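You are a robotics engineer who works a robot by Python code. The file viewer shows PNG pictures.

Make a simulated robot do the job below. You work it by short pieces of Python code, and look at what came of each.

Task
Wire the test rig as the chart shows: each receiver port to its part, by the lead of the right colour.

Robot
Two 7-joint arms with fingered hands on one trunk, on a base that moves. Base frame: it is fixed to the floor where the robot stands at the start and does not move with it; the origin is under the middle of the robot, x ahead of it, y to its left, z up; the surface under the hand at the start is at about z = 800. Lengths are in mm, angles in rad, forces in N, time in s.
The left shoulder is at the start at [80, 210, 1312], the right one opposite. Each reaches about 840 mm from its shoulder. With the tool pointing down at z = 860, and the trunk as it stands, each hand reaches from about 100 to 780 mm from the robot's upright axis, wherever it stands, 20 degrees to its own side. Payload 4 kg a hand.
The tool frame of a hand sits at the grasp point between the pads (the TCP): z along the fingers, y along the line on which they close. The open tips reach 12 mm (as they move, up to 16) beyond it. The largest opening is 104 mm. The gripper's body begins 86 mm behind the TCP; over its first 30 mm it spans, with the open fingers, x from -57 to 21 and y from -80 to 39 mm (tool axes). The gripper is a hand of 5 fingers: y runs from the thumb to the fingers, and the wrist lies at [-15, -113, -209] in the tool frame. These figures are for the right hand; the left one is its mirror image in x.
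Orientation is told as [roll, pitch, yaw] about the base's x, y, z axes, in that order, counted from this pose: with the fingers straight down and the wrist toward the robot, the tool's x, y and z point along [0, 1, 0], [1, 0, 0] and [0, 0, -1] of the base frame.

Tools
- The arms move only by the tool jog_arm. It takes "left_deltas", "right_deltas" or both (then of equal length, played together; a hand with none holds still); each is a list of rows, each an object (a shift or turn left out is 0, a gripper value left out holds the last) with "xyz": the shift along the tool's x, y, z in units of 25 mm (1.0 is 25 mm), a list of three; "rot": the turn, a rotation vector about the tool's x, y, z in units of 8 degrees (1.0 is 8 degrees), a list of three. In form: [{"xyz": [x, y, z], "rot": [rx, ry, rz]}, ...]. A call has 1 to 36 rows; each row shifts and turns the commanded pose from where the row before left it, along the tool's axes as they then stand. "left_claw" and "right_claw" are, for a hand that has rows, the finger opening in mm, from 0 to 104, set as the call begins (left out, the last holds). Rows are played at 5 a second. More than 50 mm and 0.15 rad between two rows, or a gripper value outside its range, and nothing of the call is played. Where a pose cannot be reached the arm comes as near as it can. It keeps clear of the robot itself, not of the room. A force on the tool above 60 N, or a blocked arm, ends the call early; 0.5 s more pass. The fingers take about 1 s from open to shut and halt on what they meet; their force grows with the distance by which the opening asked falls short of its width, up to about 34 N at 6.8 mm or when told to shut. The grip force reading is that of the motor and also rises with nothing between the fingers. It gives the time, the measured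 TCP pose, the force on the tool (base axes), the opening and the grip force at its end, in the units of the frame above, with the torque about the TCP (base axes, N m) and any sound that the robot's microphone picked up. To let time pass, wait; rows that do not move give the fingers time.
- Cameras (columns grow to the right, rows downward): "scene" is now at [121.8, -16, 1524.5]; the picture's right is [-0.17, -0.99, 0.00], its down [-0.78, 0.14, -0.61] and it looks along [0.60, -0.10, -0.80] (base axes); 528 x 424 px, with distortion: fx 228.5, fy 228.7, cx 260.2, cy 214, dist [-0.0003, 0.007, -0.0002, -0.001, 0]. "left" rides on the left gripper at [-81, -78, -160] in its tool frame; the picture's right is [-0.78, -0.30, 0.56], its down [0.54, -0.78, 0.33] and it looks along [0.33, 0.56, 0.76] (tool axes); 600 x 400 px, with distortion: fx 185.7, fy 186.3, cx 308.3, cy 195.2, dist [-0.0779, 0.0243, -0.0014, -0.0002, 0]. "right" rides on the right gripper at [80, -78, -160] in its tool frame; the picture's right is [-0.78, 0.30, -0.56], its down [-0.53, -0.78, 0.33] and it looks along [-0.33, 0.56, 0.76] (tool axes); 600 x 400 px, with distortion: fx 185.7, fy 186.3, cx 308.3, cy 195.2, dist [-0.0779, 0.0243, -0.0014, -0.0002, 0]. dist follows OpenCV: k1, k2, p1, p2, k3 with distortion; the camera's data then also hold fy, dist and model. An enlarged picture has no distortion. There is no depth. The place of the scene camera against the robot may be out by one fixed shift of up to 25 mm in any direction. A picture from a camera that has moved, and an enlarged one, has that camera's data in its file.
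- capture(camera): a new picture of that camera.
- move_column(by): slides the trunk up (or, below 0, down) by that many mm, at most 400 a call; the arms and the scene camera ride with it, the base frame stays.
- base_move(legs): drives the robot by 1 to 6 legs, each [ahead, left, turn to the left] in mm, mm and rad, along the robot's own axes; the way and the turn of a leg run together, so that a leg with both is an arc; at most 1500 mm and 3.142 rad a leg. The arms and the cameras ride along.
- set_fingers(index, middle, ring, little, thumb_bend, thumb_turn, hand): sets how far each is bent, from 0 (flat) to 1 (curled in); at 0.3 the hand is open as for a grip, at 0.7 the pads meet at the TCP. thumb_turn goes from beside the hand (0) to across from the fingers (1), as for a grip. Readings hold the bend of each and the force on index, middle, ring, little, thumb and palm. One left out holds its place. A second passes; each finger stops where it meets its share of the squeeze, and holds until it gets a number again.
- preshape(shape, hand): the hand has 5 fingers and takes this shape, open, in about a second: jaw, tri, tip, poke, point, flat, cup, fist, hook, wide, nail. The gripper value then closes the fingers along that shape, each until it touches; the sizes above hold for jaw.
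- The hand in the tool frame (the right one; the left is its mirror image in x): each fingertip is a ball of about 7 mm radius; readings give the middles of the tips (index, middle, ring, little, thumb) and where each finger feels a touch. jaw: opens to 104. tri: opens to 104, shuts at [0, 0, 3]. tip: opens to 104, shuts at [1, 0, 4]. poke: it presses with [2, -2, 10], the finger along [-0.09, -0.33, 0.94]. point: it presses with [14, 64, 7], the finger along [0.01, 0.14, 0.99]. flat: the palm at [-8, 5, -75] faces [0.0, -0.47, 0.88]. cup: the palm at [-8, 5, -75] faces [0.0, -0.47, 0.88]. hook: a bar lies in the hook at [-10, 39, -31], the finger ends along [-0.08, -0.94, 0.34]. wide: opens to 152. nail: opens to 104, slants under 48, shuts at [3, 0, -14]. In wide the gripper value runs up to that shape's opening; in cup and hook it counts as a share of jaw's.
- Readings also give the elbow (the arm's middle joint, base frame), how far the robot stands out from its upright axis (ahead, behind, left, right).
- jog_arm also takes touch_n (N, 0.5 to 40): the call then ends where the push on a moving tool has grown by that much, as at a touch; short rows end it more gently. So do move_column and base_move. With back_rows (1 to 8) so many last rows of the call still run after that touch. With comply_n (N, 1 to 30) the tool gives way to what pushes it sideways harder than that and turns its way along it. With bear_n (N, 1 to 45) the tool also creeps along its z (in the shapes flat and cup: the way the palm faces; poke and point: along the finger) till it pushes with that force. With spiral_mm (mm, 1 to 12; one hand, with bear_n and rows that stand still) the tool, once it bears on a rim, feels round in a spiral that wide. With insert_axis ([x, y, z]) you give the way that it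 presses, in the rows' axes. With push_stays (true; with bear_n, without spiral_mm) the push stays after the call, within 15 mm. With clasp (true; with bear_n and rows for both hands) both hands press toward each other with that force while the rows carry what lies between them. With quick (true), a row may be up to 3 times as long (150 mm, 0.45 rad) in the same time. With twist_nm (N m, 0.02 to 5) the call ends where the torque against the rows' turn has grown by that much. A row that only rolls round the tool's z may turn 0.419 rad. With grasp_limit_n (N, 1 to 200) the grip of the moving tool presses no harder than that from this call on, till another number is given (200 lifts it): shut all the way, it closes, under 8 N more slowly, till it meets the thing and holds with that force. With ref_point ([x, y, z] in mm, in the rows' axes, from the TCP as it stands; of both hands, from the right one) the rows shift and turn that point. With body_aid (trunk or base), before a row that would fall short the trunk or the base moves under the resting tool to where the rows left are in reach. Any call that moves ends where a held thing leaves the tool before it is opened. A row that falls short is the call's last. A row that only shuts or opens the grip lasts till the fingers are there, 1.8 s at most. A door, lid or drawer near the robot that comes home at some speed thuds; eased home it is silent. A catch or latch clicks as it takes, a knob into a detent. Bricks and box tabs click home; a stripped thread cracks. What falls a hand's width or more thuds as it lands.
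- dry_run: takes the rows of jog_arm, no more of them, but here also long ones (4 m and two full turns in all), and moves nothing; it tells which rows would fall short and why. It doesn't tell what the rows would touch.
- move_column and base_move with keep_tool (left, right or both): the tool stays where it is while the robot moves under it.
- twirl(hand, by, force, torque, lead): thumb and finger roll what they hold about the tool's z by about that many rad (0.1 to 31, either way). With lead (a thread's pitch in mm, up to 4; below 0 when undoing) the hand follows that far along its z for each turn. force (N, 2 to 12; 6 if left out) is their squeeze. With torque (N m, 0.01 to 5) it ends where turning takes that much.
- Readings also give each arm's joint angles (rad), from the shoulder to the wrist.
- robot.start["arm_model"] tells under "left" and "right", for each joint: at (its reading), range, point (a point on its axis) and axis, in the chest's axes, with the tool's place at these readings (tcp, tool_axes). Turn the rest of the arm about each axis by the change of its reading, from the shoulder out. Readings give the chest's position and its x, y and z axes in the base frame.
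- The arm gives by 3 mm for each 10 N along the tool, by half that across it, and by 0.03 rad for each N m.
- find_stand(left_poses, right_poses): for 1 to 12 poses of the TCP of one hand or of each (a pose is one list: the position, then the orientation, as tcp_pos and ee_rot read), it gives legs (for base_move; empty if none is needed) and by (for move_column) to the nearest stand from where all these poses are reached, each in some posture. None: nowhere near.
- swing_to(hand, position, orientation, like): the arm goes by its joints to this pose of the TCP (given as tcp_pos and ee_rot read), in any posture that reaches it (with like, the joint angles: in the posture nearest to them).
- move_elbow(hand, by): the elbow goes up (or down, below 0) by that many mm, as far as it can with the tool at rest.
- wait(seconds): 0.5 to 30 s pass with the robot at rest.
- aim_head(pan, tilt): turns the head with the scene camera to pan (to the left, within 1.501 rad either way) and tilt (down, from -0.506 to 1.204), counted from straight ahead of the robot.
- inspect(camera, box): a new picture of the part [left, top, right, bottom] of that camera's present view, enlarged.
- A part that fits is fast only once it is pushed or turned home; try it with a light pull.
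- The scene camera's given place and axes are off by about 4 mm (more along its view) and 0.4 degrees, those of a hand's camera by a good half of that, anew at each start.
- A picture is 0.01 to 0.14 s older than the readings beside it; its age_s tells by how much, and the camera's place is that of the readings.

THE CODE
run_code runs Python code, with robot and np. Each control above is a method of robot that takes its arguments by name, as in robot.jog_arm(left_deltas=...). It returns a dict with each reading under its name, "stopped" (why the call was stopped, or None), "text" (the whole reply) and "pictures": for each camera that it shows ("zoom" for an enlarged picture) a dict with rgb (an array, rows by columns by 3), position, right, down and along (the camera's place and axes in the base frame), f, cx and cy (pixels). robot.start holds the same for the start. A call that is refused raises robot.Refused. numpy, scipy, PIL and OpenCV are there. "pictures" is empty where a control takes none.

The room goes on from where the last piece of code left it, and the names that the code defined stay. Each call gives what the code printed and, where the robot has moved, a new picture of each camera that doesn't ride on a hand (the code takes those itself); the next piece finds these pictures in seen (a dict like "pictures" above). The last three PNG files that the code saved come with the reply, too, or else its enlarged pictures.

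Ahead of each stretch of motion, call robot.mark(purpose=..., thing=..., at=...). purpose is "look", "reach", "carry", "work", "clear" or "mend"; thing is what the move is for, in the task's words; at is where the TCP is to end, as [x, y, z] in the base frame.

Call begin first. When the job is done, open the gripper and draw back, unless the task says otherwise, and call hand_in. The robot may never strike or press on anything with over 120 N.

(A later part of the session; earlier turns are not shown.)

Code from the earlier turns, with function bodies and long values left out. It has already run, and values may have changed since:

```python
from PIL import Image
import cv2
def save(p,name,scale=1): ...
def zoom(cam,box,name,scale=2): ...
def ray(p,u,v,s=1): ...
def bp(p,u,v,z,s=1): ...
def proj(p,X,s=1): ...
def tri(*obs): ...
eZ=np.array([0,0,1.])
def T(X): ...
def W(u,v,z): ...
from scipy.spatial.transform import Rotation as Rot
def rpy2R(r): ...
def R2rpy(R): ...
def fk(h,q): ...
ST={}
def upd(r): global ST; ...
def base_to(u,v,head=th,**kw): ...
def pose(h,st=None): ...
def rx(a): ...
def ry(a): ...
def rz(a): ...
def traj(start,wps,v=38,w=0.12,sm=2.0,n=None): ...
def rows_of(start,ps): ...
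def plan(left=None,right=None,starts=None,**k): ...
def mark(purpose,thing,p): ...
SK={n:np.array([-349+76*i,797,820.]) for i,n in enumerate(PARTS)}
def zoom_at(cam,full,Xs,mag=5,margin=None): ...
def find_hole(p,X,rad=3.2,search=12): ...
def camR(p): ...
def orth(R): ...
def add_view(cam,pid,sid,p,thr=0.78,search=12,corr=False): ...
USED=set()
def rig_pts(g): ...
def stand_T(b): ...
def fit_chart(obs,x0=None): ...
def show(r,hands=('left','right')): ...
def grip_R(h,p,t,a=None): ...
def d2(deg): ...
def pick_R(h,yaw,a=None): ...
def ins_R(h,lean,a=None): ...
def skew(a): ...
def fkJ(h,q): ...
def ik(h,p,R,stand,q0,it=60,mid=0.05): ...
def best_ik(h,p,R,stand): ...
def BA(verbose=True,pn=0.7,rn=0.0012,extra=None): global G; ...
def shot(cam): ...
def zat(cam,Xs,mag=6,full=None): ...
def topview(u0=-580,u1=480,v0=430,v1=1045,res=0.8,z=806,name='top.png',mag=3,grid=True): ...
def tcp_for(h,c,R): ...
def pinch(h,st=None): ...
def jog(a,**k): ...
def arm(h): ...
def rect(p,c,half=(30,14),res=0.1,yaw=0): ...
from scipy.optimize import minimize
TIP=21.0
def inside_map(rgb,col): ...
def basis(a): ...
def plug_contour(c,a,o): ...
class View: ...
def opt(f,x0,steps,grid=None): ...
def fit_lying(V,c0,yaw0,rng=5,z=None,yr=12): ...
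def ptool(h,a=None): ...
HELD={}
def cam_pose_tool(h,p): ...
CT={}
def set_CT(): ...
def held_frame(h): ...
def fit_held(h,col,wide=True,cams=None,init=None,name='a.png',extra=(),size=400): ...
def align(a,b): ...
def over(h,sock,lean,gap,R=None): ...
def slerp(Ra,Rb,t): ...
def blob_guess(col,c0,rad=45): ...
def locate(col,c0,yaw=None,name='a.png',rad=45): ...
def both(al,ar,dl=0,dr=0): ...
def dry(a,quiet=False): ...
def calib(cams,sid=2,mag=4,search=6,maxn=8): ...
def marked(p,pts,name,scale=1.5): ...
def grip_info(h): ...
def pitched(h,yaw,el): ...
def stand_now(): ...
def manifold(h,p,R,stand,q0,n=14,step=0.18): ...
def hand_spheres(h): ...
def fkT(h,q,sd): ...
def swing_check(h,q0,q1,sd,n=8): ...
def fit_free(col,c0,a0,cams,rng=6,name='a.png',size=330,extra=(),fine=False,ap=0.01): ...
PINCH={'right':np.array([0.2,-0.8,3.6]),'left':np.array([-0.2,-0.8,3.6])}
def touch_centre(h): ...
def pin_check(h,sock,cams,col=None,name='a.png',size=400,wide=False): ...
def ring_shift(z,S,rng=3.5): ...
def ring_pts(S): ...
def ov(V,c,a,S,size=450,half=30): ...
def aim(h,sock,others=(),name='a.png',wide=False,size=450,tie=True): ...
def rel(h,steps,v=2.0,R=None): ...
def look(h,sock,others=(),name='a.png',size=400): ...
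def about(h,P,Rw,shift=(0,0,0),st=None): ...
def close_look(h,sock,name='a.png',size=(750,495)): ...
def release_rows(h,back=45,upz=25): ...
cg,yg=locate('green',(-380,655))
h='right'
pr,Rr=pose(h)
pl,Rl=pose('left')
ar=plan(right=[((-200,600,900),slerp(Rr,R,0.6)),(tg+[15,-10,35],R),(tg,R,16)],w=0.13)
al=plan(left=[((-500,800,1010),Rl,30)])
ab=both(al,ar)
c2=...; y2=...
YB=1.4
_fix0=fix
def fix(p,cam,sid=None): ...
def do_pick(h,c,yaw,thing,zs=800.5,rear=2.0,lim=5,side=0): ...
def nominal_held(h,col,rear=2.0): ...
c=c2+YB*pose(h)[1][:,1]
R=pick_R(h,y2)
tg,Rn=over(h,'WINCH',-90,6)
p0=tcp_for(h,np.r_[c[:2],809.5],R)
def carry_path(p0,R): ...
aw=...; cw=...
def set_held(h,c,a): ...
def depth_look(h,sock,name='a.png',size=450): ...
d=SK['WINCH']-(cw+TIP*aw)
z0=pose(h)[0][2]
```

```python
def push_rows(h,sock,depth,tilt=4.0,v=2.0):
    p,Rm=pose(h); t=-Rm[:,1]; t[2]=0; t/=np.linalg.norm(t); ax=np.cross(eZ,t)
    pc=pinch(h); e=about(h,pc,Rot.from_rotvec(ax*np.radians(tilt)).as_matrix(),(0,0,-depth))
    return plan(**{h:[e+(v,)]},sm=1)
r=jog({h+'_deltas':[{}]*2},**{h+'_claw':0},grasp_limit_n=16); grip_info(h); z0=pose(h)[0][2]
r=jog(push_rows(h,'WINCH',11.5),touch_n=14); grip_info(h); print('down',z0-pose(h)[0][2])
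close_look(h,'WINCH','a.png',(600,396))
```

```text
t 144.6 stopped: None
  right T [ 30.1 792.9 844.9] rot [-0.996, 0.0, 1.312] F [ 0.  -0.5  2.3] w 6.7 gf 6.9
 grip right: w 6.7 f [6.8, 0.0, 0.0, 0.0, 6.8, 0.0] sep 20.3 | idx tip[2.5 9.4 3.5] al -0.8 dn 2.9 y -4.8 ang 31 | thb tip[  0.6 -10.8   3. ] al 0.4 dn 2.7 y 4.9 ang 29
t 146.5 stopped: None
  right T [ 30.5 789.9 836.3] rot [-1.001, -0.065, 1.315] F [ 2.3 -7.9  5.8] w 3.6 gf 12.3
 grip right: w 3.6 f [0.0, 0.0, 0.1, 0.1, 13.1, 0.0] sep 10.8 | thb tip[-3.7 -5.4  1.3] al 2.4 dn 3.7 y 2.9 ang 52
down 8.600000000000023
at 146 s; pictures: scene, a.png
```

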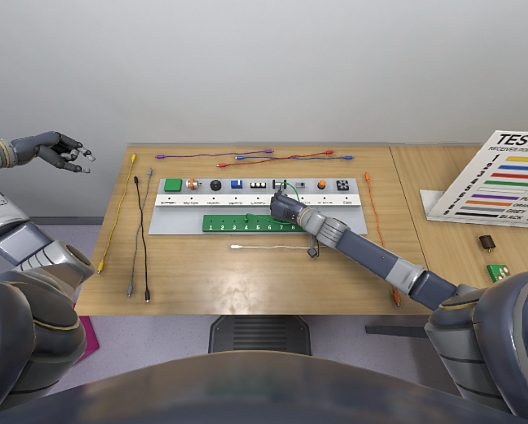

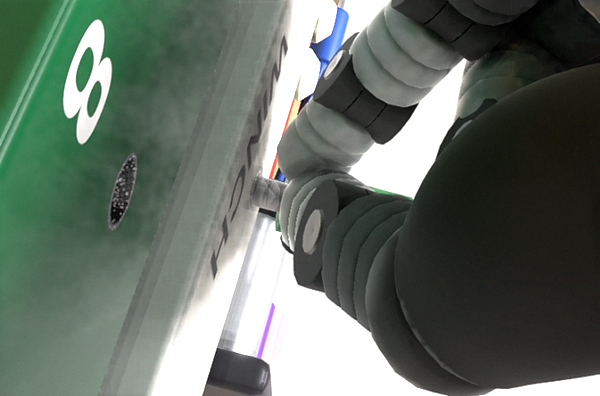

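```python
Rn=ins_R(h,-90); p,Rm=pose(h); pn=SK['WINCH']+[0.3,0,5+24+6.0]
mark('mend','green lead into WINCH',tcp_for(h,pn,Rn))
a=plan(right=[(p+[0,-1,2],Rm,2),(tcp_for(h,pn+[0,-4,0],Rn),Rn,7)],sm=1); a['right_deltas']=[{}]*3+a['right_deltas']
r=jog(a,right_claw=22); close_look(h,'WINCH','a.png',(600,396))
save(zat('scene',[[30,780,850]],4),'b.png',1.3)
```

```text
t 151.6 stopped: None
  right T [ 30.8 796.5 857. ] rot [-0.99, -0.002, 1.307] F [-0.1  0.4  0. ] w 23.6 gf 0.1
at 152 s; pictures: scene, a.png, b.png
```

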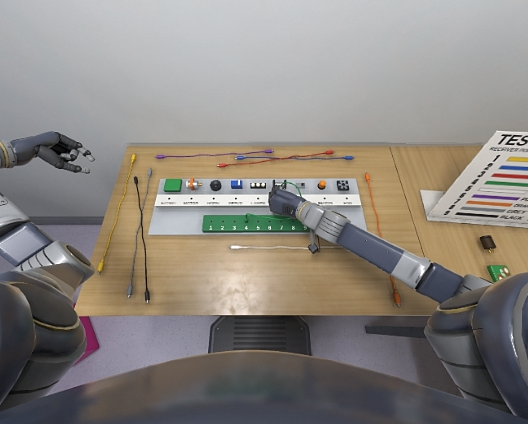

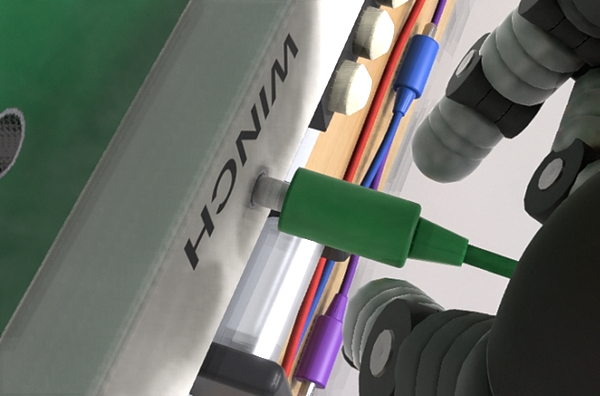

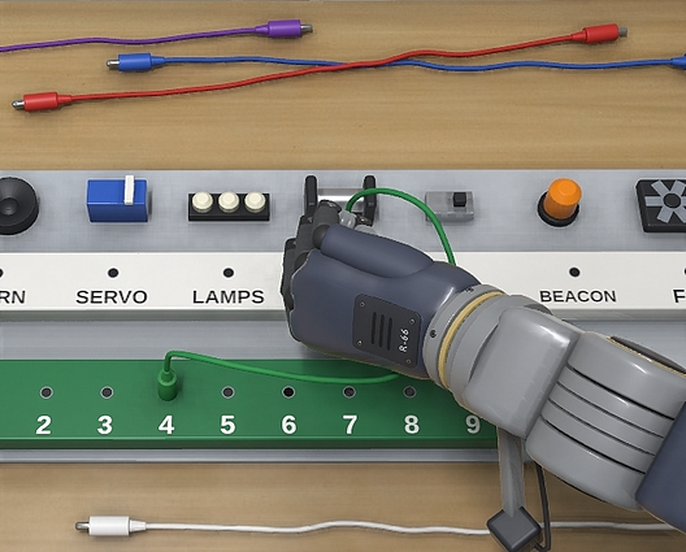

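```python
mark('work','green lead into WINCH',pose(h)[0]+[0,0,-6])
r=jog({h+'_deltas':[{}]*5},**{h+'_claw':0},grasp_limit_n=7); grip_info(h); z0=pose(h)[0][2]
F=T(r[h+'_ft_force']); s=np.clip(F[:2]*0.5,-1.5,1.5)
r=jog(rel(h,[((s[0],s[1],-1),1.5),((0,0,-9),1.6)]),touch_n=14); grip_info(h); print('down',z0-pose(h)[0][2])
close_look(h,'WINCH','a.png',(600,396))
```

```text
t 153.5 stopped: None
  right T [ 31.  796.3 857.1] rot [-0.99, -0.002, 1.307] F [-0.  -0.2  0.5] w 7.8 gf 5.1
 grip right: w 7.8 f [3.5, 0.0, 0.0, 0.2, 3.8, 0.0] sep 20.0 | idx tip[1.5 7.7 3.4] al 0.3 dn 2.9 y -3.1 ang 43 | thb tip[  0.4 -12.2   2.4] al 1.2 dn 3.4 y 5.4 ang 32
t 155.6 stopped: None
  right T [ 29.6 794.  848.8] rot [-0.993, -0.004, 1.309] F [-0.3 -1.9  3.6] w 9.0 gf 5.2
 grip right: w 9.0 f [3.0, 0.0, 0.0, 0.0, 2.7, 0.0] sep 15.1 | idx tip[1.2 6.  3.3] al 0.7 dn 2.5 y -4.1 ang 32 | thb tip[-0.2 -8.9  1.3] al 1.6 dn 5.2 y 4.2 ang 51
down 8.300000000000068
at 156 s; pictures: scene, a.png
```

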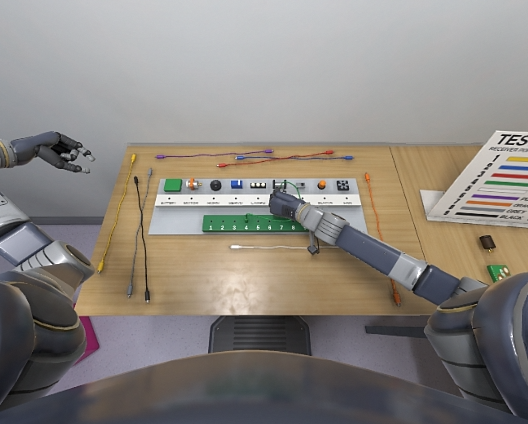

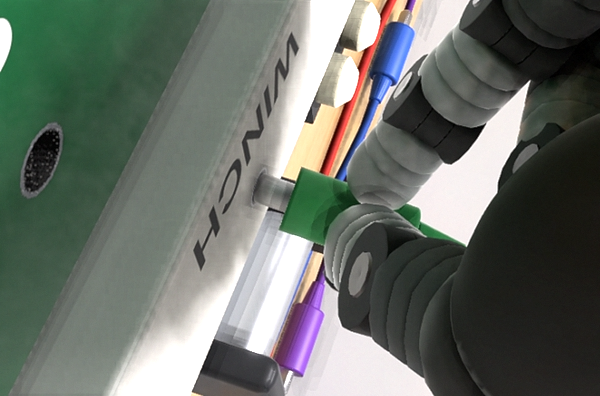

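```python
fl=fix(shot('left'),'left'); marked(fl,SK.values(),'b.png',1.5)
V=View(zat(h,[SK['WINCH']+[0,0,14]],6),'green')
ims=[]
for tv_ in (0,6,12):
    a=np.array([-0.05,-np.tan(np.radians(tv_)),-1]); a/=np.linalg.norm(a); S=SK['WINCH']+ring_shift(V.p,SK['WINCH'])[0]*0+[1.0,0,0]
    ims.append(ov(V,S-a*16.5,a,S,400,24))
Image.fromarray(np.hstack(ims)).save('a.png')
```

```text
at 156 s; pictures: b.png, a.png
```

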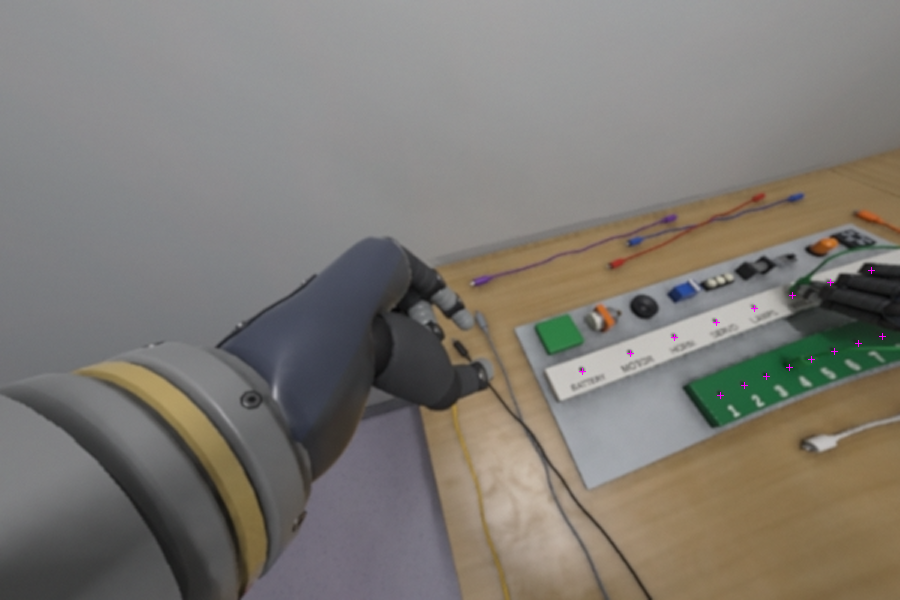

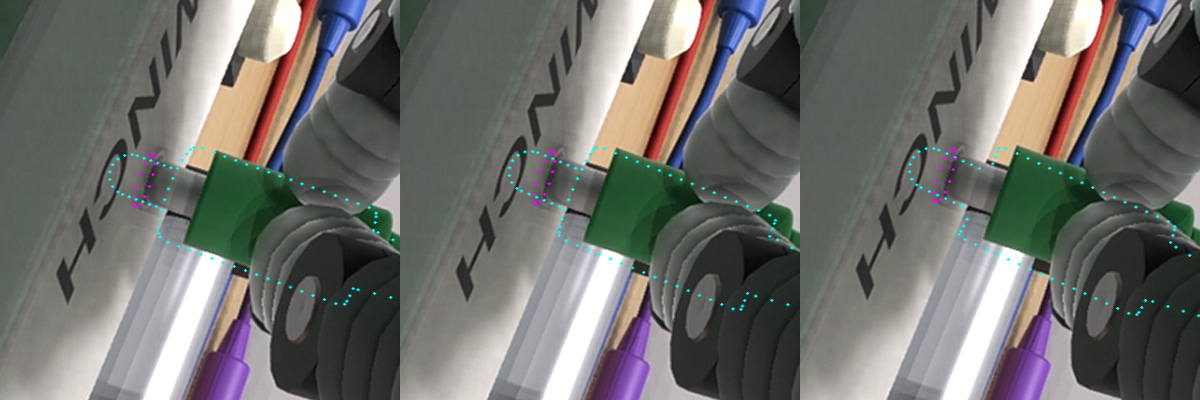

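```python
def tied(cm,X,sock,mag=6,n=5):
    full=shot(cm); z=zat(cm,[X],mag,full); S=SK[sock]; ds=[]
    for k in sorted([k for k in SK if k not in USED and k!=sock],key=lambda k:np.linalg.norm(SK[k]-S))[:n]:
        d,sc,x=ring_shift(zat(cm,[SK[k]],mag,full),SK[k])
        if sc>0.42: ds.append(d)
    if ds: d=np.median(ds,0); z['position']=z['position']-W(*d); print('  ',cm,'tied by',len(ds),d)
    return z
S=SK['WINCH']; Vl=View(tied('left',S+[0,0,18],'WINCH'),'green')
ims=[]
for tv_ in (0,10,20):
    a=np.array([-0.03,-np.tan(np.radians(tv_)),-1]); a/=np.linalg.norm(a); ims.append(ov(Vl,S-a*18.5,a,S,400,30))
Image.fromarray(np.hstack(ims)).save('a.png')
```

```text
left tied by 4 [-0.1  1.8  0.1]
at 156 s; pictures: a.png
```

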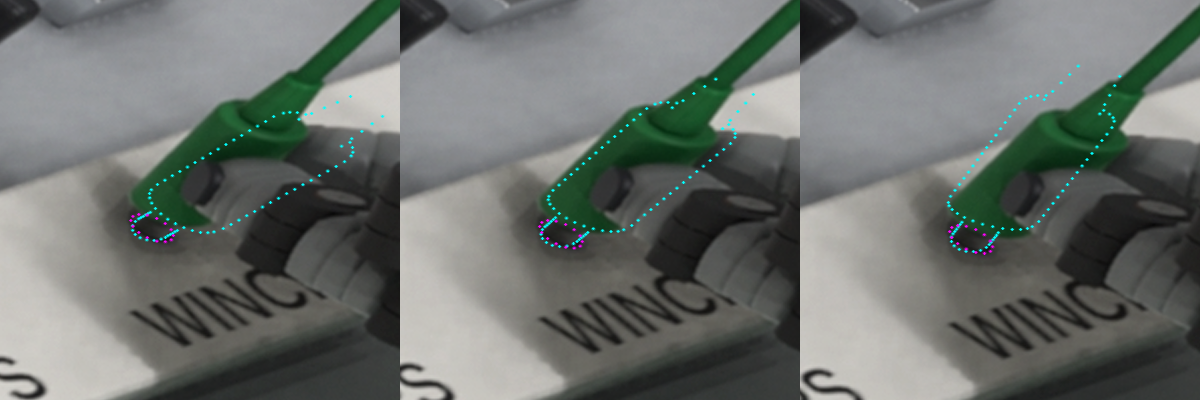

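```python
def cmd_pose(h):
    p,Rm=pose(h); F=T(ST[h+'_ft_force']); n=np.linalg.norm(F)
    return (p-0.33*F if n>1.5 else p),Rm
def fit_standing(h,sock,col,others=(),name='a.png',size=380,d0=4.0):
    S=SK[sock]; z=zat(h,[S+[0,0,14]],5); d,sc,x=ring_shift(z,S,2.5)
    tie=d if sc>0.3 else HELD[h].get('tie',np.zeros(3)); print('  own tie',tie,'%.2f'%sc)
    z['position']=z['position']-W(*tie); Vs=[View(z,col)]+[View(tied(cm,S+[0,0,18],sock),col) for cm in others]
    def pa(x):
        a=np.array([-np.tan(np.radians(x[0])),-np.tan(np.radians(x[1])),-1]); a/=np.linalg.norm(a); return S+[x[3],x[4],-1.5]-a*(TIP-x[2]+1.5),a
    f=lambda x,mm: sum(V.score(*pa(x),mm) for V in Vs)-0.01*(x[3]**2+x[4]**2)-0.00005*(x[0]**2+x[1]**2)
    g=np.arange(-12,12.1,4); x,sc=opt(f,[0,0,d0,0,0],[2,2,1,.5,.5],[g,g,[-1.5,0,1.5,3,4.5],[0],[0]])
    c,a=pa(x); print('  standing: lean u,v %.1f %.1f depth %.1f'%tuple(x[:3]),x[3:],'score %.2f'%sc)
    Image.fromarray(np.hstack([ov(V,c,a,S,size,28) for V in Vs])).save(name); return c,a,x[2],tie
a=np.array([-0.03,-np.tan(np.radians(11)),-1]); a/=np.linalg.norm(a); pn=S-a*33.5+[0.5,0,0]
p,Rm=cmd_pose(h); mark('mend','green lead into WINCH',tcp_for(h,pn,Rn))
a_=plan(right=[(p+[0,0,3],Rm,3),(tcp_for(h,pn,Rn),Rn,5)],starts={h:(p,Rm)},sm=1); a_['right_deltas']=[{}]*3+a_['right_deltas']
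r=jog(a_,right_claw=21); print(pinch(h),pn)
c4,a4,dep,tie=fit_standing(h,'WINCH','green',['left']); print('neck',c4-a4*16.5)
```

```text
t 159.1 stopped: None
  right T [ 33.2 804.2 856.5] rot [-0.993, -0.004, 1.309] F [0.3 0.6 0.5] w 22.6 gf 0.1
[ 34.  807.1 854.4] [ 33.  805.8 855.3]
  own tie [ 0.8  0.3 -0.1] 0.51
   left tied by 4 [-0.1  1.6 -0.1]
  standing: lean u,v 0.3 7.6 depth 2.5 [ 0.1 -0.2] score 0.57
neck [ 31.8 804.1 857.1]
at 161 s; pictures: scene, a.png
```

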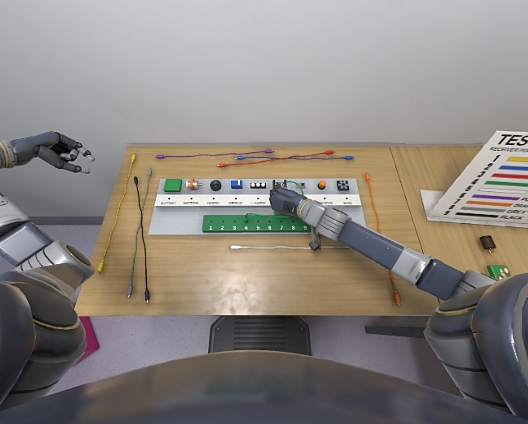

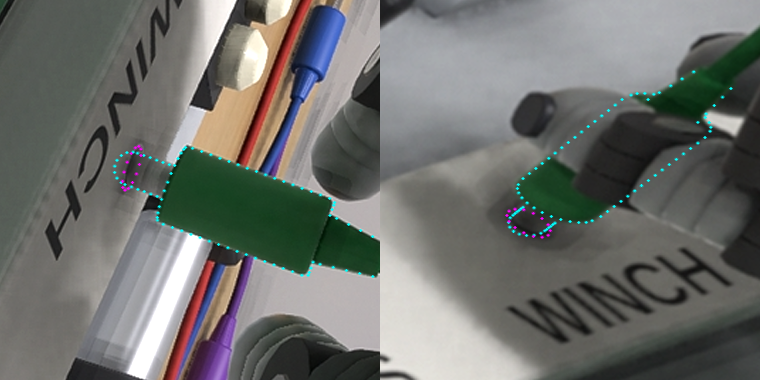

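```python
pn=c4-a4*16.5+tie; d=pn-pinch(h)+[0,0.6,0]
r=jog(rel(h,[(d,3)]),right_claw=17)
r=jog({h+'_deltas':[{}]*5},**{h+'_claw':0},grasp_limit_n=7); grip_info(h); print(pinch(h),pn)
c5,a5,dep,tie=fit_standing(h,'WINCH','green',['left'])
```

```text
t 166.4 stopped: None
  right T [ 32.3 802.5 860.5] rot [-0.993, -0.002, 1.309] F [-0.4  0.4 -0.1] w 14.2 gf 1.6
t 167.6 stopped: None
  right T [ 32.3 802.4 860.6] rot [-0.993, -0.002, 1.309] F [ 0.9 -0.1  1.8] w 11.4 gf 2.8
 grip right: w 11.4 f [1.5, 0.0, 0.0, 0.0, 1.4, 0.0] sep 21.7 | idx tip[ 0.7 10.5  3.8] al 2.3 dn -1.5 y -4.9 ang -17 | thb tip[ -0.5 -11.1   1.8] al 5.3 dn -0.6 y 4.8 ang -7
[ 33.1 805.3 858.5] [ 32.6 804.4 856.9]
  own tie [1.4 1.1 1.3] 0.51
   left tied by 4 [-0.   1.8 -0.1]
  standing: lean u,v 0.6 3.3 depth 2.0 [-0. -0.] score 0.53
at 168 s; pictures: scene, a.png
```

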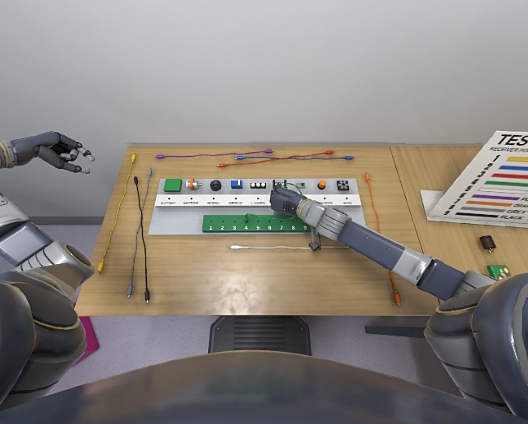

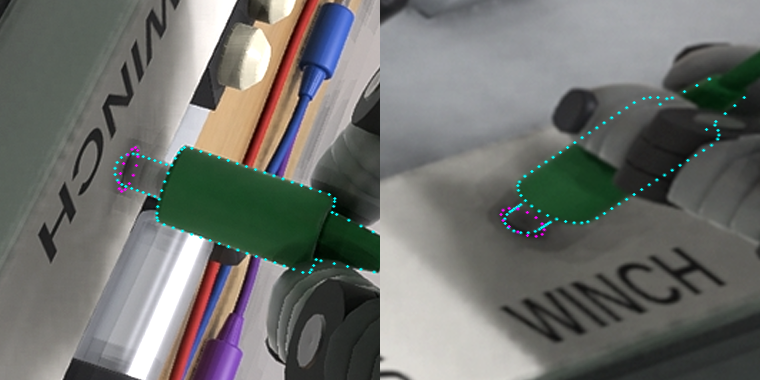

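```python
mark('work','green lead into WINCH',pose(h)[0]+[0,-2,-8]); z0=pose(h)[0][2]
r=jog(rel(h,[((0.2,-2.2,-1.5),1.5),((0,-0.3,-9.5),1.6)]),touch_n=14); grip_info(h); print('down',z0-pose(h)[0][2])
close_look(h,'WINCH','a.png',(600,396))
```

```text
t 169.8 stopped: None
  right T [ 31.4 799.  853.6] rot [-0.998, -0.006, 1.309] F [ 0.6 -0.2  9.8] w 11.1 gf 6.9
 grip right: w 11.1 f [5.5, 0.0, 0.0, 0.0, 8.1, 0.1] sep 21.5 | idx tip[ 0.9 10.4  2.8] al -0.5 dn 0.1 y -4.3 ang 1 | thb tip[ -2.5 -10.8   2.1] al 2.4 dn -0.7 y 5.4 ang -8
down 7.0
at 170 s; pictures: scene, a.png
```

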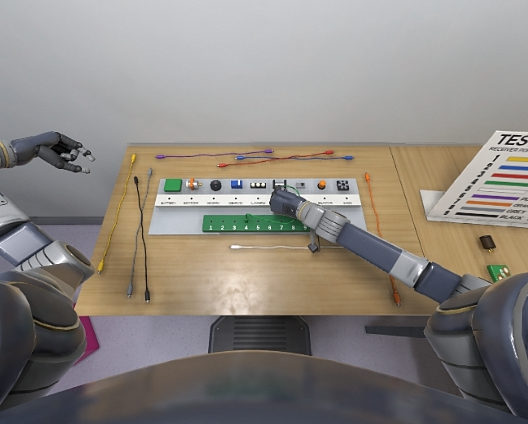

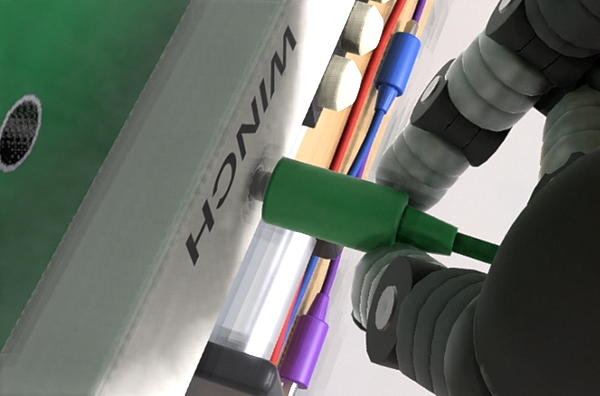

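```python
z0=pose(h)[0][2]; a_=rel(h,[((0,0,-4.5),1.2)]); a_['right_deltas']=[{}]*2+a_['right_deltas']
r=jog(a_,right_claw=0,grasp_limit_n=12,touch_n=8); grip_info(h); print('down',z0-pose(h)[0][2])
close_look(h,'WINCH','a.png',(600,396))
```

```text
t 171.4 stopped: None
  right T [ 31.4 798.8 849.9] rot [-1.0, -0.006, 1.309] F [ 0.5  1.2 11.8] w 9.3 gf 12.3
  ! heard: snap
 grip right: w 9.3 f [9.7, 0.0, 0.0, 0.0, 13.6, 0.0] sep 21.2 | idx tip[ 0.9 10.4  2.8] al 0.6 dn 0.1 y -5.9 ang 1 | thb tip[ -2.1 -10.6   1.6] al 2.9 dn -0.5 y 4.2 ang -6
down 3.7000000000000455
at 171 s; pictures: scene, a.png
```

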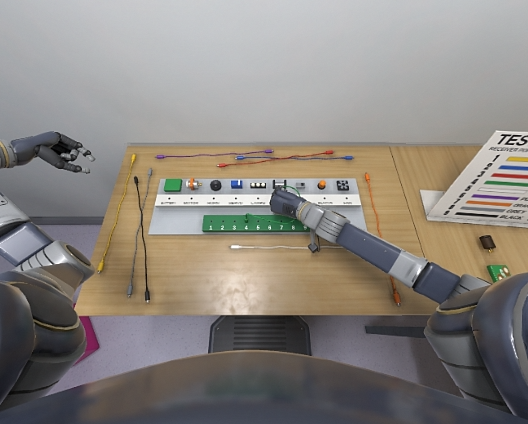

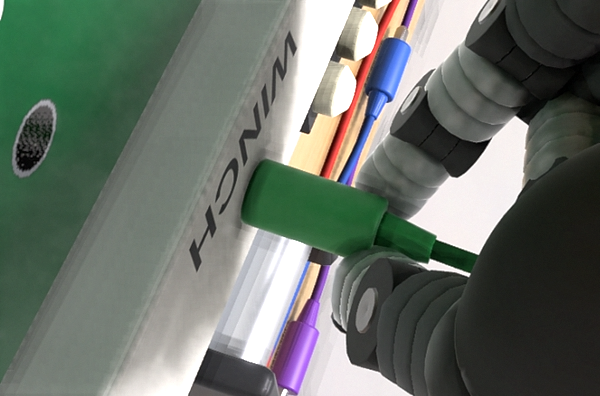

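```python
USED.add('WINCH')
def release_rows(h,back=45,upz=25,more=()):
    p,Rm=cmd_pose(h); l=-Rm[:,2].copy(); l[2]=0; l/=np.linalg.norm(l); pm=pose(h)[0]
    w_=[(pm+[0,0,1],Rm,4),(pm+[0,0,3]+l*2,Rm,1.5),(pm+l*back+[0,0,upz],Rm,15)]+list(more)
    return plan(**{h:w_},starts={h:(p,Rm)},sm=1.5),w_[-1]
a,e=release_rows(h,35,35,[((190,700,990),slerp(pose(h)[1],pick_R(h,180),0.5),34)]); mark('clear','green lead',e[0]); dry(a)
r=jog(a,right_claw=22); arm(h)
save(zat('scene',[[20,760,850]],3),'b.png',1.7)
```

```text
dry: every row is in reach
t 175.4 stopped: None
  right T [191.1 702.5 991.2] rot [-0.214, -0.335, 0.528] F [-0.1  1.3  0.5] w 24.0 gf 0.1
  ! heard: pop, thud
  right q [1.65, 1.45, -2.2, 2.12, 0.79, -0.12, 0.08] elbow [ 469.3  342.9 1273.3]
at 175 s; pictures: scene, b.png
```

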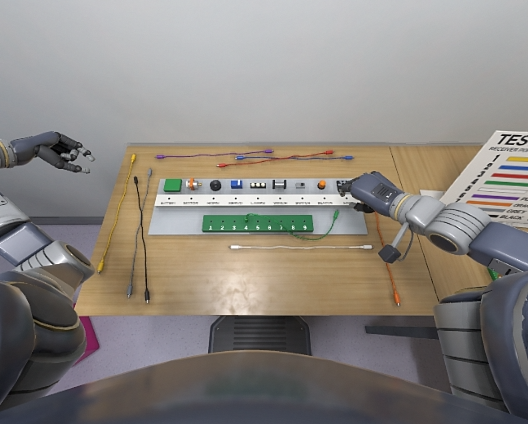

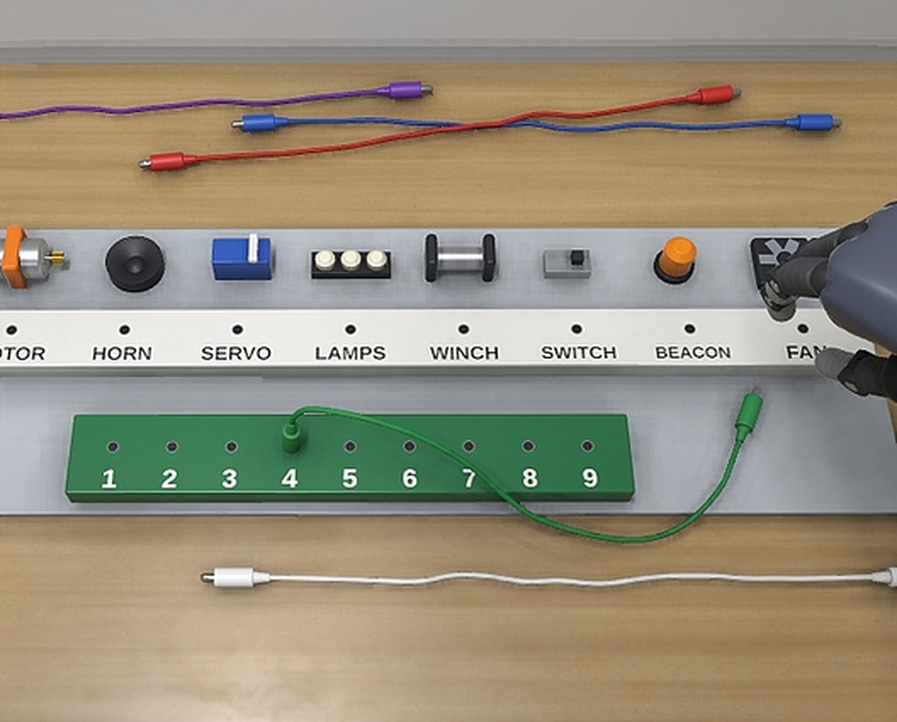

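```python
USED.discard('WINCH'); ZPL=804.4
cg,yg=locate('green',(228,742,ZPL+6.3))
Rw=pick_R('right',180); mark('mend','green lead',(450,715,1130))
a=plan(right=[((280,690,1130),Rw)]); dry(a)
r=jog(a); arm('right')
r=base_to(130,335)
h='left'; pl,Rl=pose(h); R=pick_R(h,yg); tg=tcp_for(h,cg+[0,0,24],R); tw,Rn=over_=(tcp_for(h,SK['WINCH']+[0,-3.7,30],ins_R(h,-90)),ins_R(h,-90))
w1=[((0,790,1000),slerp(Rl,R,0.4)),(tg+[-15,-5,70],R),(tg,R,16)]
dry(plan(left=w1)); arm('left'); arm('right')
```

```text
green at [217.7 742.7 810.7] yaw 65.3 score 0.52
 dry: every row is in reach
t 178.5 stopped: None
  right T [ 279.1  692.  1128.7] rot [0.575, -0.002, -0.26] F [-0.3 -0.4 -0.4] w 24.0 gf 0.0
  right q [1.84, 1.76, -1.7, 1.95, 2.32, -0.72, -0.05] elbow [ 448.2  286.1 1352.7]
leg [  28.6 -167.5] -0.002308729295160794
t 180.4 stopped: None
  left T [-330.4  831.6 1010.2] rot [-0.577, 0.005, -0.252] F [ 0.9 -0.5  0.4] w 21.6 gf 0.2
  right T [ 448.6  719.6 1129.4] rot [0.576, 0.008, -0.262] F [ 0.6 -0.3  0.4] w 24.0 gf 0.0
base [127.6 329.7   0. ] -14.667719555349075
 dry: every row is in reach
  left q [0.95, 0.81, -0.12, 1.06, 0.92, -1.69, -0.46] elbow [-249.   526.7 1072.2]
  right q [1.84, 1.76, -1.7, 1.94, 2.32, -0.73, -0.04] elbow [ 616.4  311.7 1357.2]
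at 180 s; pictures: scene, a.png
```

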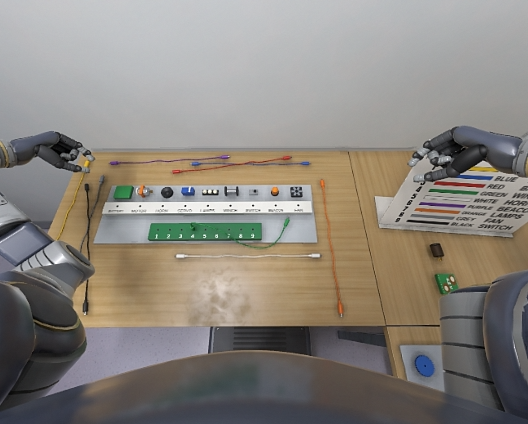

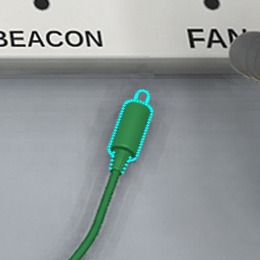

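```python
def go_over(h,col,c,yaw,via,claw=21,other=None,**k):
    R=pick_R(h,yaw); tg=tcp_for(h,np.array(c)+[0,0,22],R); p,Rm=pose(h)
    w_=[(x,slerp(Rm,R,t)) if np.isscalar(t) else (x,t) for x,t in via]+[(tg+[0,0,45]-12*d2(yaw),R),(tg,R,16)]
    a=plan(**{h:w_},**k)
    if other is not None: a=both(a,other[0],*other[1:]) if h=='left' else both(other[0],a,*other[1:])
    if not dry(a,True): return None
    mark('reach',col+' lead',tg); r=jog(a,**{h+'_claw':claw}); arm(h)
    if r['stopped'] or np.linalg.norm(pose(h)[0]-tg)>8: return None
    V=View(zat(h,[c],5),col); c2,y2,sc=fit_lying(V,c,yaw,5,z=c[2],yr=6); print('  hand camera',c2,'%.1f score %.2f'%(y2,sc),'pinch',pinch(h))
    Image.fromarray(V.overlay(c2,d2(y2),330,45)).save('a.png'); return c2,y2
res=go_over('left','green',cg,yg,[((0,790,1000),0.4)],w=0.13)
```

```text
t 185.7 stopped: None
  left T [213.  740.3 837.5] rot [-0.578, -0.001, 0.88] F [0.2 0.1 0.8] w 20.1 gf 0.0
  left q [-0.54, 0.46, -0.93, 1.15, -0.43, -1.72, 2.7] elbow [ -32.5  523.7 1023.9]
  hand camera [219.2 745.6 810.7] 65.8 score 0.30 pinch [214.6 741.9 834.6]
at 186 s; pictures: scene, a.png
```

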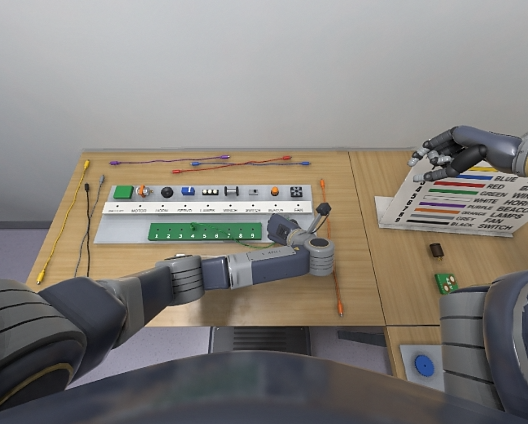

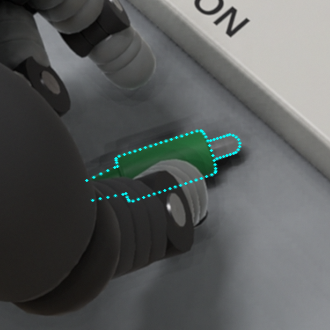

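```python
def carry_wps(h,p0,R0_,yaw0,lean,sock,via,gap=6):
    """via: list of (pinch place, share of the yaw, pin elevation)"""
    tg,Rn=over(h,sock,lean,gap); w_=[(p0+[0,0,14],R0_,6)]
    for x,t,el in via:
        R=pitched(h,yaw0+(lean-yaw0)*t,el); w_.append((tcp_for(h,x,R),R,32))
    return w_+[(tg+[0,0,20],Rn,22),(tg,Rn,9)]
def pick_carry(h,col,c,yaw,sock,lean,via,others=(),zs=800.5,side=0,w=0.12,other=None):
    nominal_held(h,col); R=pick_R(h,yaw); p0=tcp_for(h,np.r_[c[:2],zs+9.3],R)
    a=plan(**{h:carry_wps(h,p0,R,yaw,lean,sock,via)},starts={h:(p0,R)},w=w); n=len(a[h+'_deltas']); print(' rows',n)
    if n>35: return None
    a[h+'_deltas']=rows_of(pose(h),[(p0,R)])+a[h+'_deltas']
    if not dry(a,True): return None
    if not do_pick(h,c,yaw,col+' lead',zs=zs,side=side): return None
    st=cmd_pose(h); w_=carry_wps(h,pose(h)[0],st[1],yaw,lean,sock,via); mark('carry','%s lead to %s'%(col,sock),w_[-1][0])
    a=plan(**{h:w_},starts={h:st},w=w)
    if other is not None: a=both(a,other[0],*other[1:]) if h=='left' else both(other[0],a,*other[1:])
    r=jog(a); grip_info(h); arm(h)
    if r['stopped'] or ST[h+'_finger forces'][0]<1: return None
    HELD[h]['c']=touch_centre(h)+2*ptool(h); return aim(h,sock,others,size=400)
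def aim(h,sock,others=(),name='a.png',wide=False,size=450):
    H=HELD[h]; col=H['col']; p,Rm=pose(h); c0=p+Rm@H['c']; a0=Rm@H['a']; S=SK[sock]
    z=zat(h,[c0+10*a0],5); d,sc,x=ring_shift(z,S); print('  own tie',d,'score %.2f'%sc)
    if sc<0.22: d=np.zeros(3)
    H['tie']=d; z['position']=z['position']-W(*d); c0=c0-d
    Vs=[View(z,col)]+[View(tied(cm,c0+10*a0,sock),col) for cm in others]
    at,up=held_frame(h); U=Rm@up; Y=Rm[:,1]
    def pa(x): a=a0+np.radians(x[3])*U+np.radians(x[4])*Y; a/=np.linalg.norm(a); return c0+x[0]*a0+x[1]*U+x[2]*Y,a
    def f(x,mm):
        c,a=pa(x); return sum(V.score(c,a,mm) for V in Vs)-0.008*x[1]**2-0.001*(x[2]**2+x[0]**2)-0.0004*x[3]**2-0.0006*x[4]**2
    g=np.arange(-4.5,4.6,1.5)
    x,sc=opt(f,np.zeros(5),[1,1,1,3,3],[g,[0],g[1:-1],[-20,-10,0,10,20] if wide else [0],[-5,0,5]])
    s=minimize(lambda y:-f(y,0.25),x,method='Nelder-Mead',options=dict(initial_simplex=np.vstack([x,x+np.diag([.4,.6,.4,3,1.5])]),maxfev=600,xatol=.02,fatol=1e-5)); x=s.x
    c,a=pa(x); tip=c+TIP*a; set_held(h,c+d,a); H['off']=tip-S
    print('  fit along,up,y,pivot,yaw',x,[round(V.score(c,a,0.25),2) for V in Vs],'| tip - socket',tip-S,'tilt u,v deg',np.degrees(a[:2]))
    Image.fromarray(np.hstack([ov(V,c,a,S,size) for V in Vs])).save(name); return c,a
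c2,y2=res
out=pick_carry('left','green',c2,y2,'WINCH',-72,[((210,750,870),0.08,0),((120,840,915),0.5,-25),((45,850,910),0.85,-70)],others=['right'],zs=ZPL)
save(zat('scene',[[20,760,850]],3),'b.png',1.3)
```

```text
rows 31
 on table: pinch [219.7 742.1 815.6] F [ 0.4 -0.9  2.7] [0.3, 0.0, 0.0, 0.0, 3.4, 0.0]
 grip left: w 4.8 f [5.3, 0.0, 0.0, 0.0, 6.3, 0.1] sep 22.6 | idx tip[-0.7  9.1  3.4] al 0.3 dn 1.8 y -4.0 ang 24 | thb tip[ -1.1 -13.5   2.5] al 0.5 dn 4.9 y 4.4 ang 48
t 196.2 stopped: None
  left T [ 34.2 794.  854.2] rot [0.99, 0.0, -1.517] F [ 0.1 -0.3  0. ] w 6.8 gf 2.4
 grip left: w 6.8 f [2.7, 0.0, 0.0, 0.1, 2.5, 0.0] sep 23.3 | idx tip[-1.6  9.7  4.6] al 0.1 dn 1.6 y -5.2 ang 17 | thb tip[ -1.1 -13.5   2.5] al 0.2 dn 2.9 y 6.7 ang 23
  left q [1.48, 0.54, -2.36, 1.67, -0.71, -0.44, 0.06] elbow [-246.8  412.  1048.2]
  own tie [-1.4  0.4  1.2] score 0.56
   right tied by 3 [-1.2  1.8  1.4]
  fit along,up,y,pivot,yaw [-1.4 -1.7 -1.4 -0.1  2.3] [np.float64(0.27), np.float64(0.09)] | tip - socket [-0.8  1.3  6. ] tilt u,v deg [2.2 0.6]
at 196 s; pictures: scene, a.png, b.png
```

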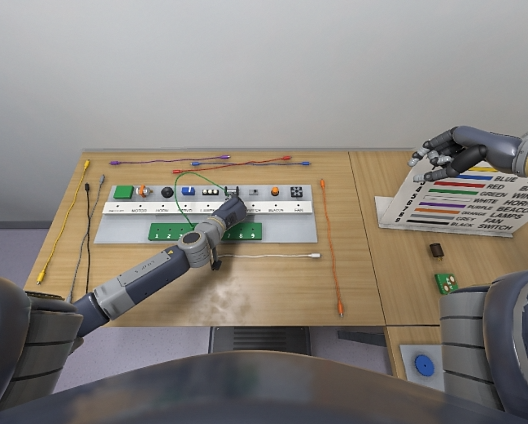

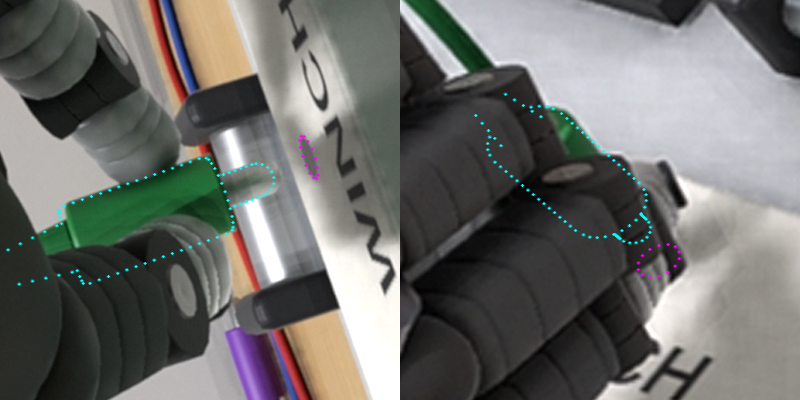

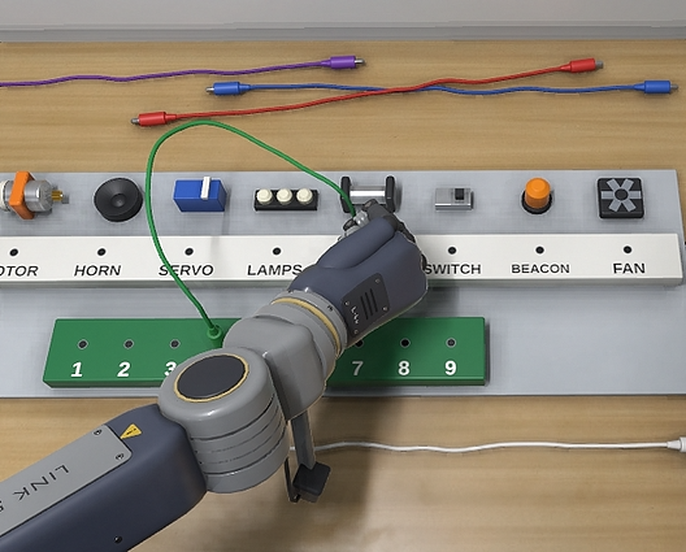

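```python
def enter(h,sock,tn=4.0):
    H=HELD[h]; d=-H['off']; z0=pose(h)[0][2]; mark('work','%s lead into %s'%(H['col'],sock),pose(h)[0]+d+[0,0,-4])
    r=jog(rel(h,[((d[0],d[1],min(-0.5,d[2]+2.5)),2.5),((0,0,max(d[2],-2.5)-8),1.5)]),touch_n=tn); grip_info(h); print('  down %.1f for a gap of %.1f'%(z0-pose(h)[0][2],-d[2]))
    return r
HELD[h].update(c=touch_centre(h)+1*ptool(h),a=ptool(h)); aim(h,'WINCH',[],size=300)
enter(h,'WINCH'); c3,a3=depth_look(h,'WINCH',size=400)
```

```text
own tie [-1.4  0.4  1.1] score 0.55
  fit along,up,y,pivot,yaw [-0.8 -0.3 -2.  -0.4  2.6] [np.float64(0.27)] | tip - socket [-0.9 -0.1  6.3] tilt u,v deg [2.4 0.9]
t 198.6 stopped: stopped in row 10 (left hand): the held thing left the tool; the commanded pose is now the measured one
  left T [ 35.5 792.8 841.8] rot [0.99, 0.0, -1.517] F [0.4 0.3 0.2] w 0.3 gf 3.0
 grip left: w 0.3 f [0.0, 0.0, 0.0, 0.0, 0.0, 0.0] sep 13.0
  down 12.4 for a gap of 6.3
  slid -0.3, lean -16.8 deg, tip - socket [-8.  -3.1 -4. ] score 0.12
at 199 s; pictures: scene, a.png
```

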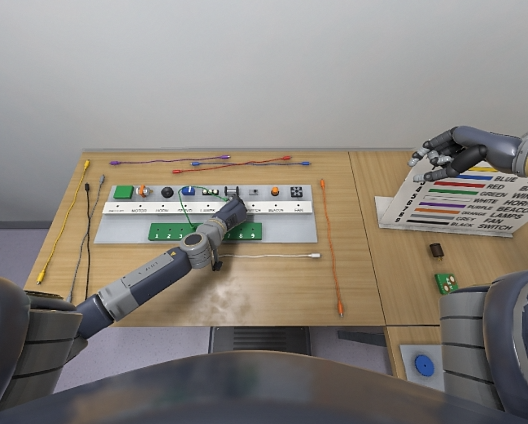

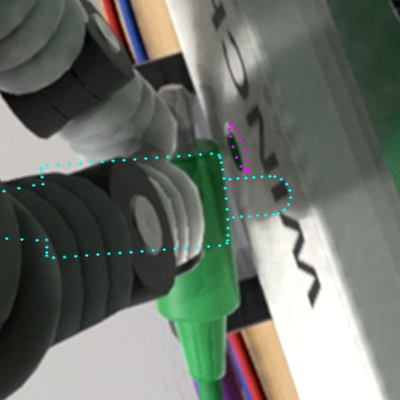

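```python
p,Rm=pose(h); l=d2(-72); mark('mend','green lead',p+l*90+[0,0,70])
r=jog(plan(left=[(p+l*8+[0,0,14],Rm,8),(p+l*90+[0,0,70],Rm,22)]),left_claw=22)
save(zat('scene',[[0,810,830]],5),'a.png',1.7); save(zat('right',[[10,815,825]],6),'b.png',1.3)
```

```text
t 201.1 stopped: None
  left T [ 62.8 710.1 912.3] rot [0.989, 0.0, -1.515] F [0.3 0.3 0.1] w 22.3 gf 0.1
at 202 s; pictures: scene, a.png, b.png
```

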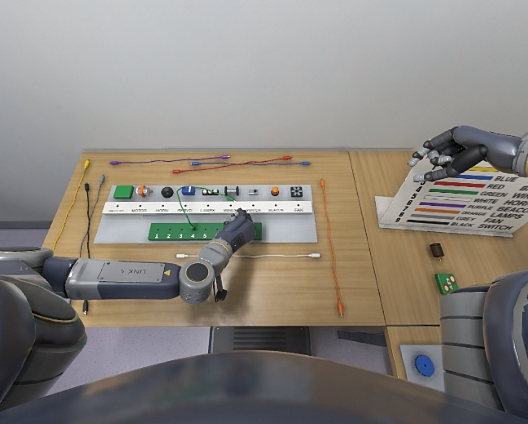

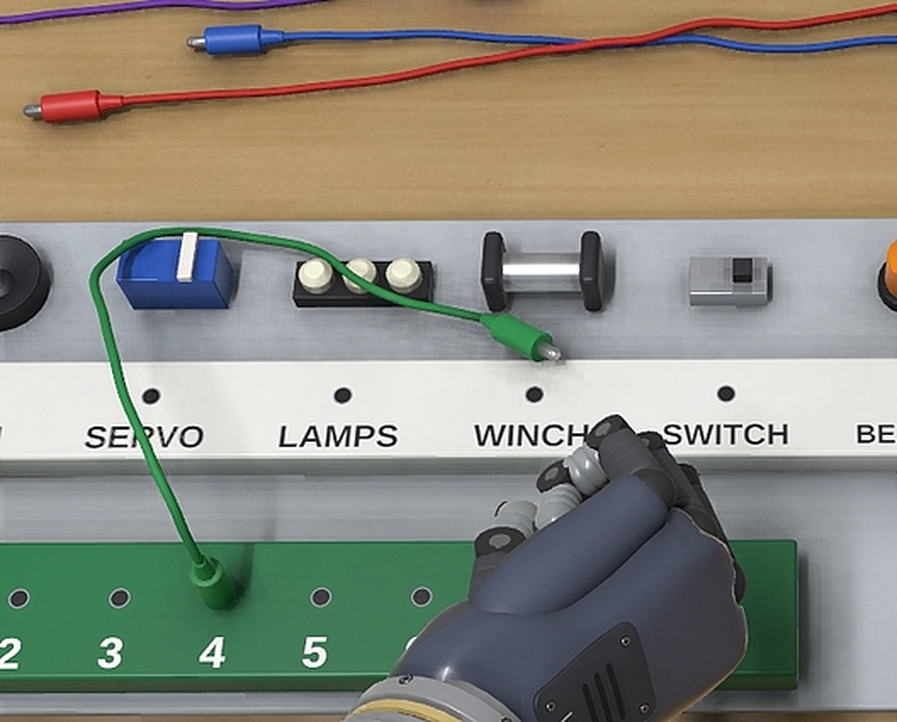

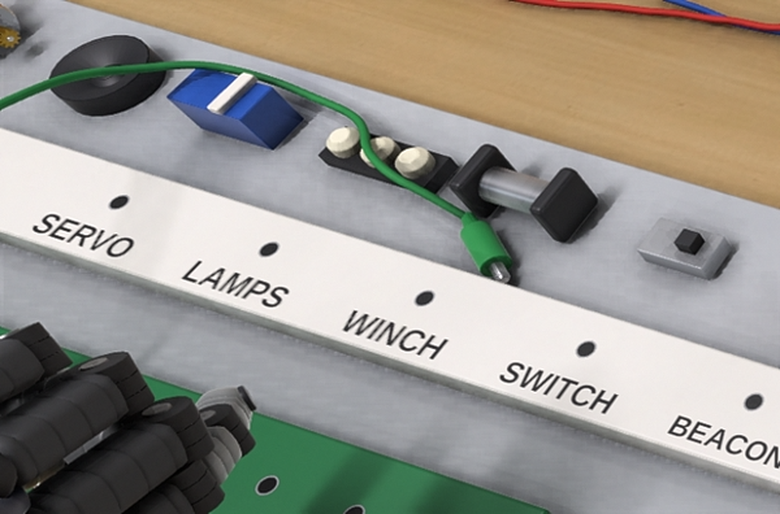

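```python
def cable_uv(V,X,dirn,rng=12):
    """shift of the cable's centre across its picture, near X; returns the ray through it"""
    d=X-V.o; n=np.cross(d,dirn); n/=np.linalg.norm(n); g=np.arange(-rng,rng,0.1); F=V.F[...,None]
    pr=np.mean([V.samp(F,V.pr(X+s*dirn+np.outer(g,n)))[:,0] for s in(-2,0,2)],0); k=np.r_[-np.ones(12)/24,np.ones(32)/32,-np.ones(12)/24]; m=np.convolve(pr,k,'same'); i=m.argmax()
    return X+g[i]*n,n,m[i]
def cable_fit(col,X,dirn,cams,name='a.png',rng=12):
    X=np.array(X,float); dirn=np.array(dirn,float); dirn/=np.linalg.norm(dirn); Vs=[View(zat(cm,[X],5 if cm!='scene' else 6),col) for cm in cams]
    for it in range(3):
        A=[dirn];b=[dirn@X]; sc=[]
        for V in Vs:
            P,n,s=cable_uv(V,X,dirn,rng if it==0 else 4); n2=np.cross(P-V.o,dirn); n2/=np.linalg.norm(n2); A.append(n2); b.append(n2@P); sc.append(round(s,2))
        X=np.linalg.lstsq(np.array(A),np.array(b),rcond=None)[0]
    print('  cable',X,sc,'resid',(np.array(A)@X-b)[1:])
    if name:
        ims=[]
        for V in Vs:
            uv=V.pr(X[None])[0]; k=300/(90*V.p['f']/np.linalg.norm(X-V.o)); M=np.array([[k,0,150-k*uv[0]],[0,k,150-k*uv[1]]]); im=cv2.warpAffine(V.rgb,M,(300,300),flags=cv2.INTER_CUBIC)
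            for s in(-10,0,10): cv2.drawMarker(im,tuple(int(round(x)) for x in M@np.r_[V.pr((X+s*dirn)[None])[0],1]),(255,0,255),0,7,1)
            ims.append(im)
        Image.fromarray(np.hstack(ims)).save(name)
    return X
Xc=cable_fit('green',[-80,872,835],[1,-0.12,-0.2],['scene','left','right'])
for u in(-95,-70): cable_fit('green',Xc+np.array([1,-0.12,-0.2])*(u-Xc[0]),[1,-0.12,-0.2],['scene','left','right'],None,6)
save(zat('left',[[-60,850,840]],2.5),'b.png',1.3)
```

```text
cable [-83.3 875.  816.7] [np.float64(0.81), np.float64(0.61), np.float64(0.78)] resid [-0.7  0.2  0.6]
  cable [-95.3 876.1 817.8] [np.float64(0.82), np.float64(0.72), np.float64(0.78)] resid [-0.6  0.2  0.4]
  cable [-69.7 872.8 816.1] [np.float64(0.83), np.float64(0.01), np.float64(0.69)] resid [-0.4  0.1  0.3]
at 202 s; pictures: a.png, b.png
```

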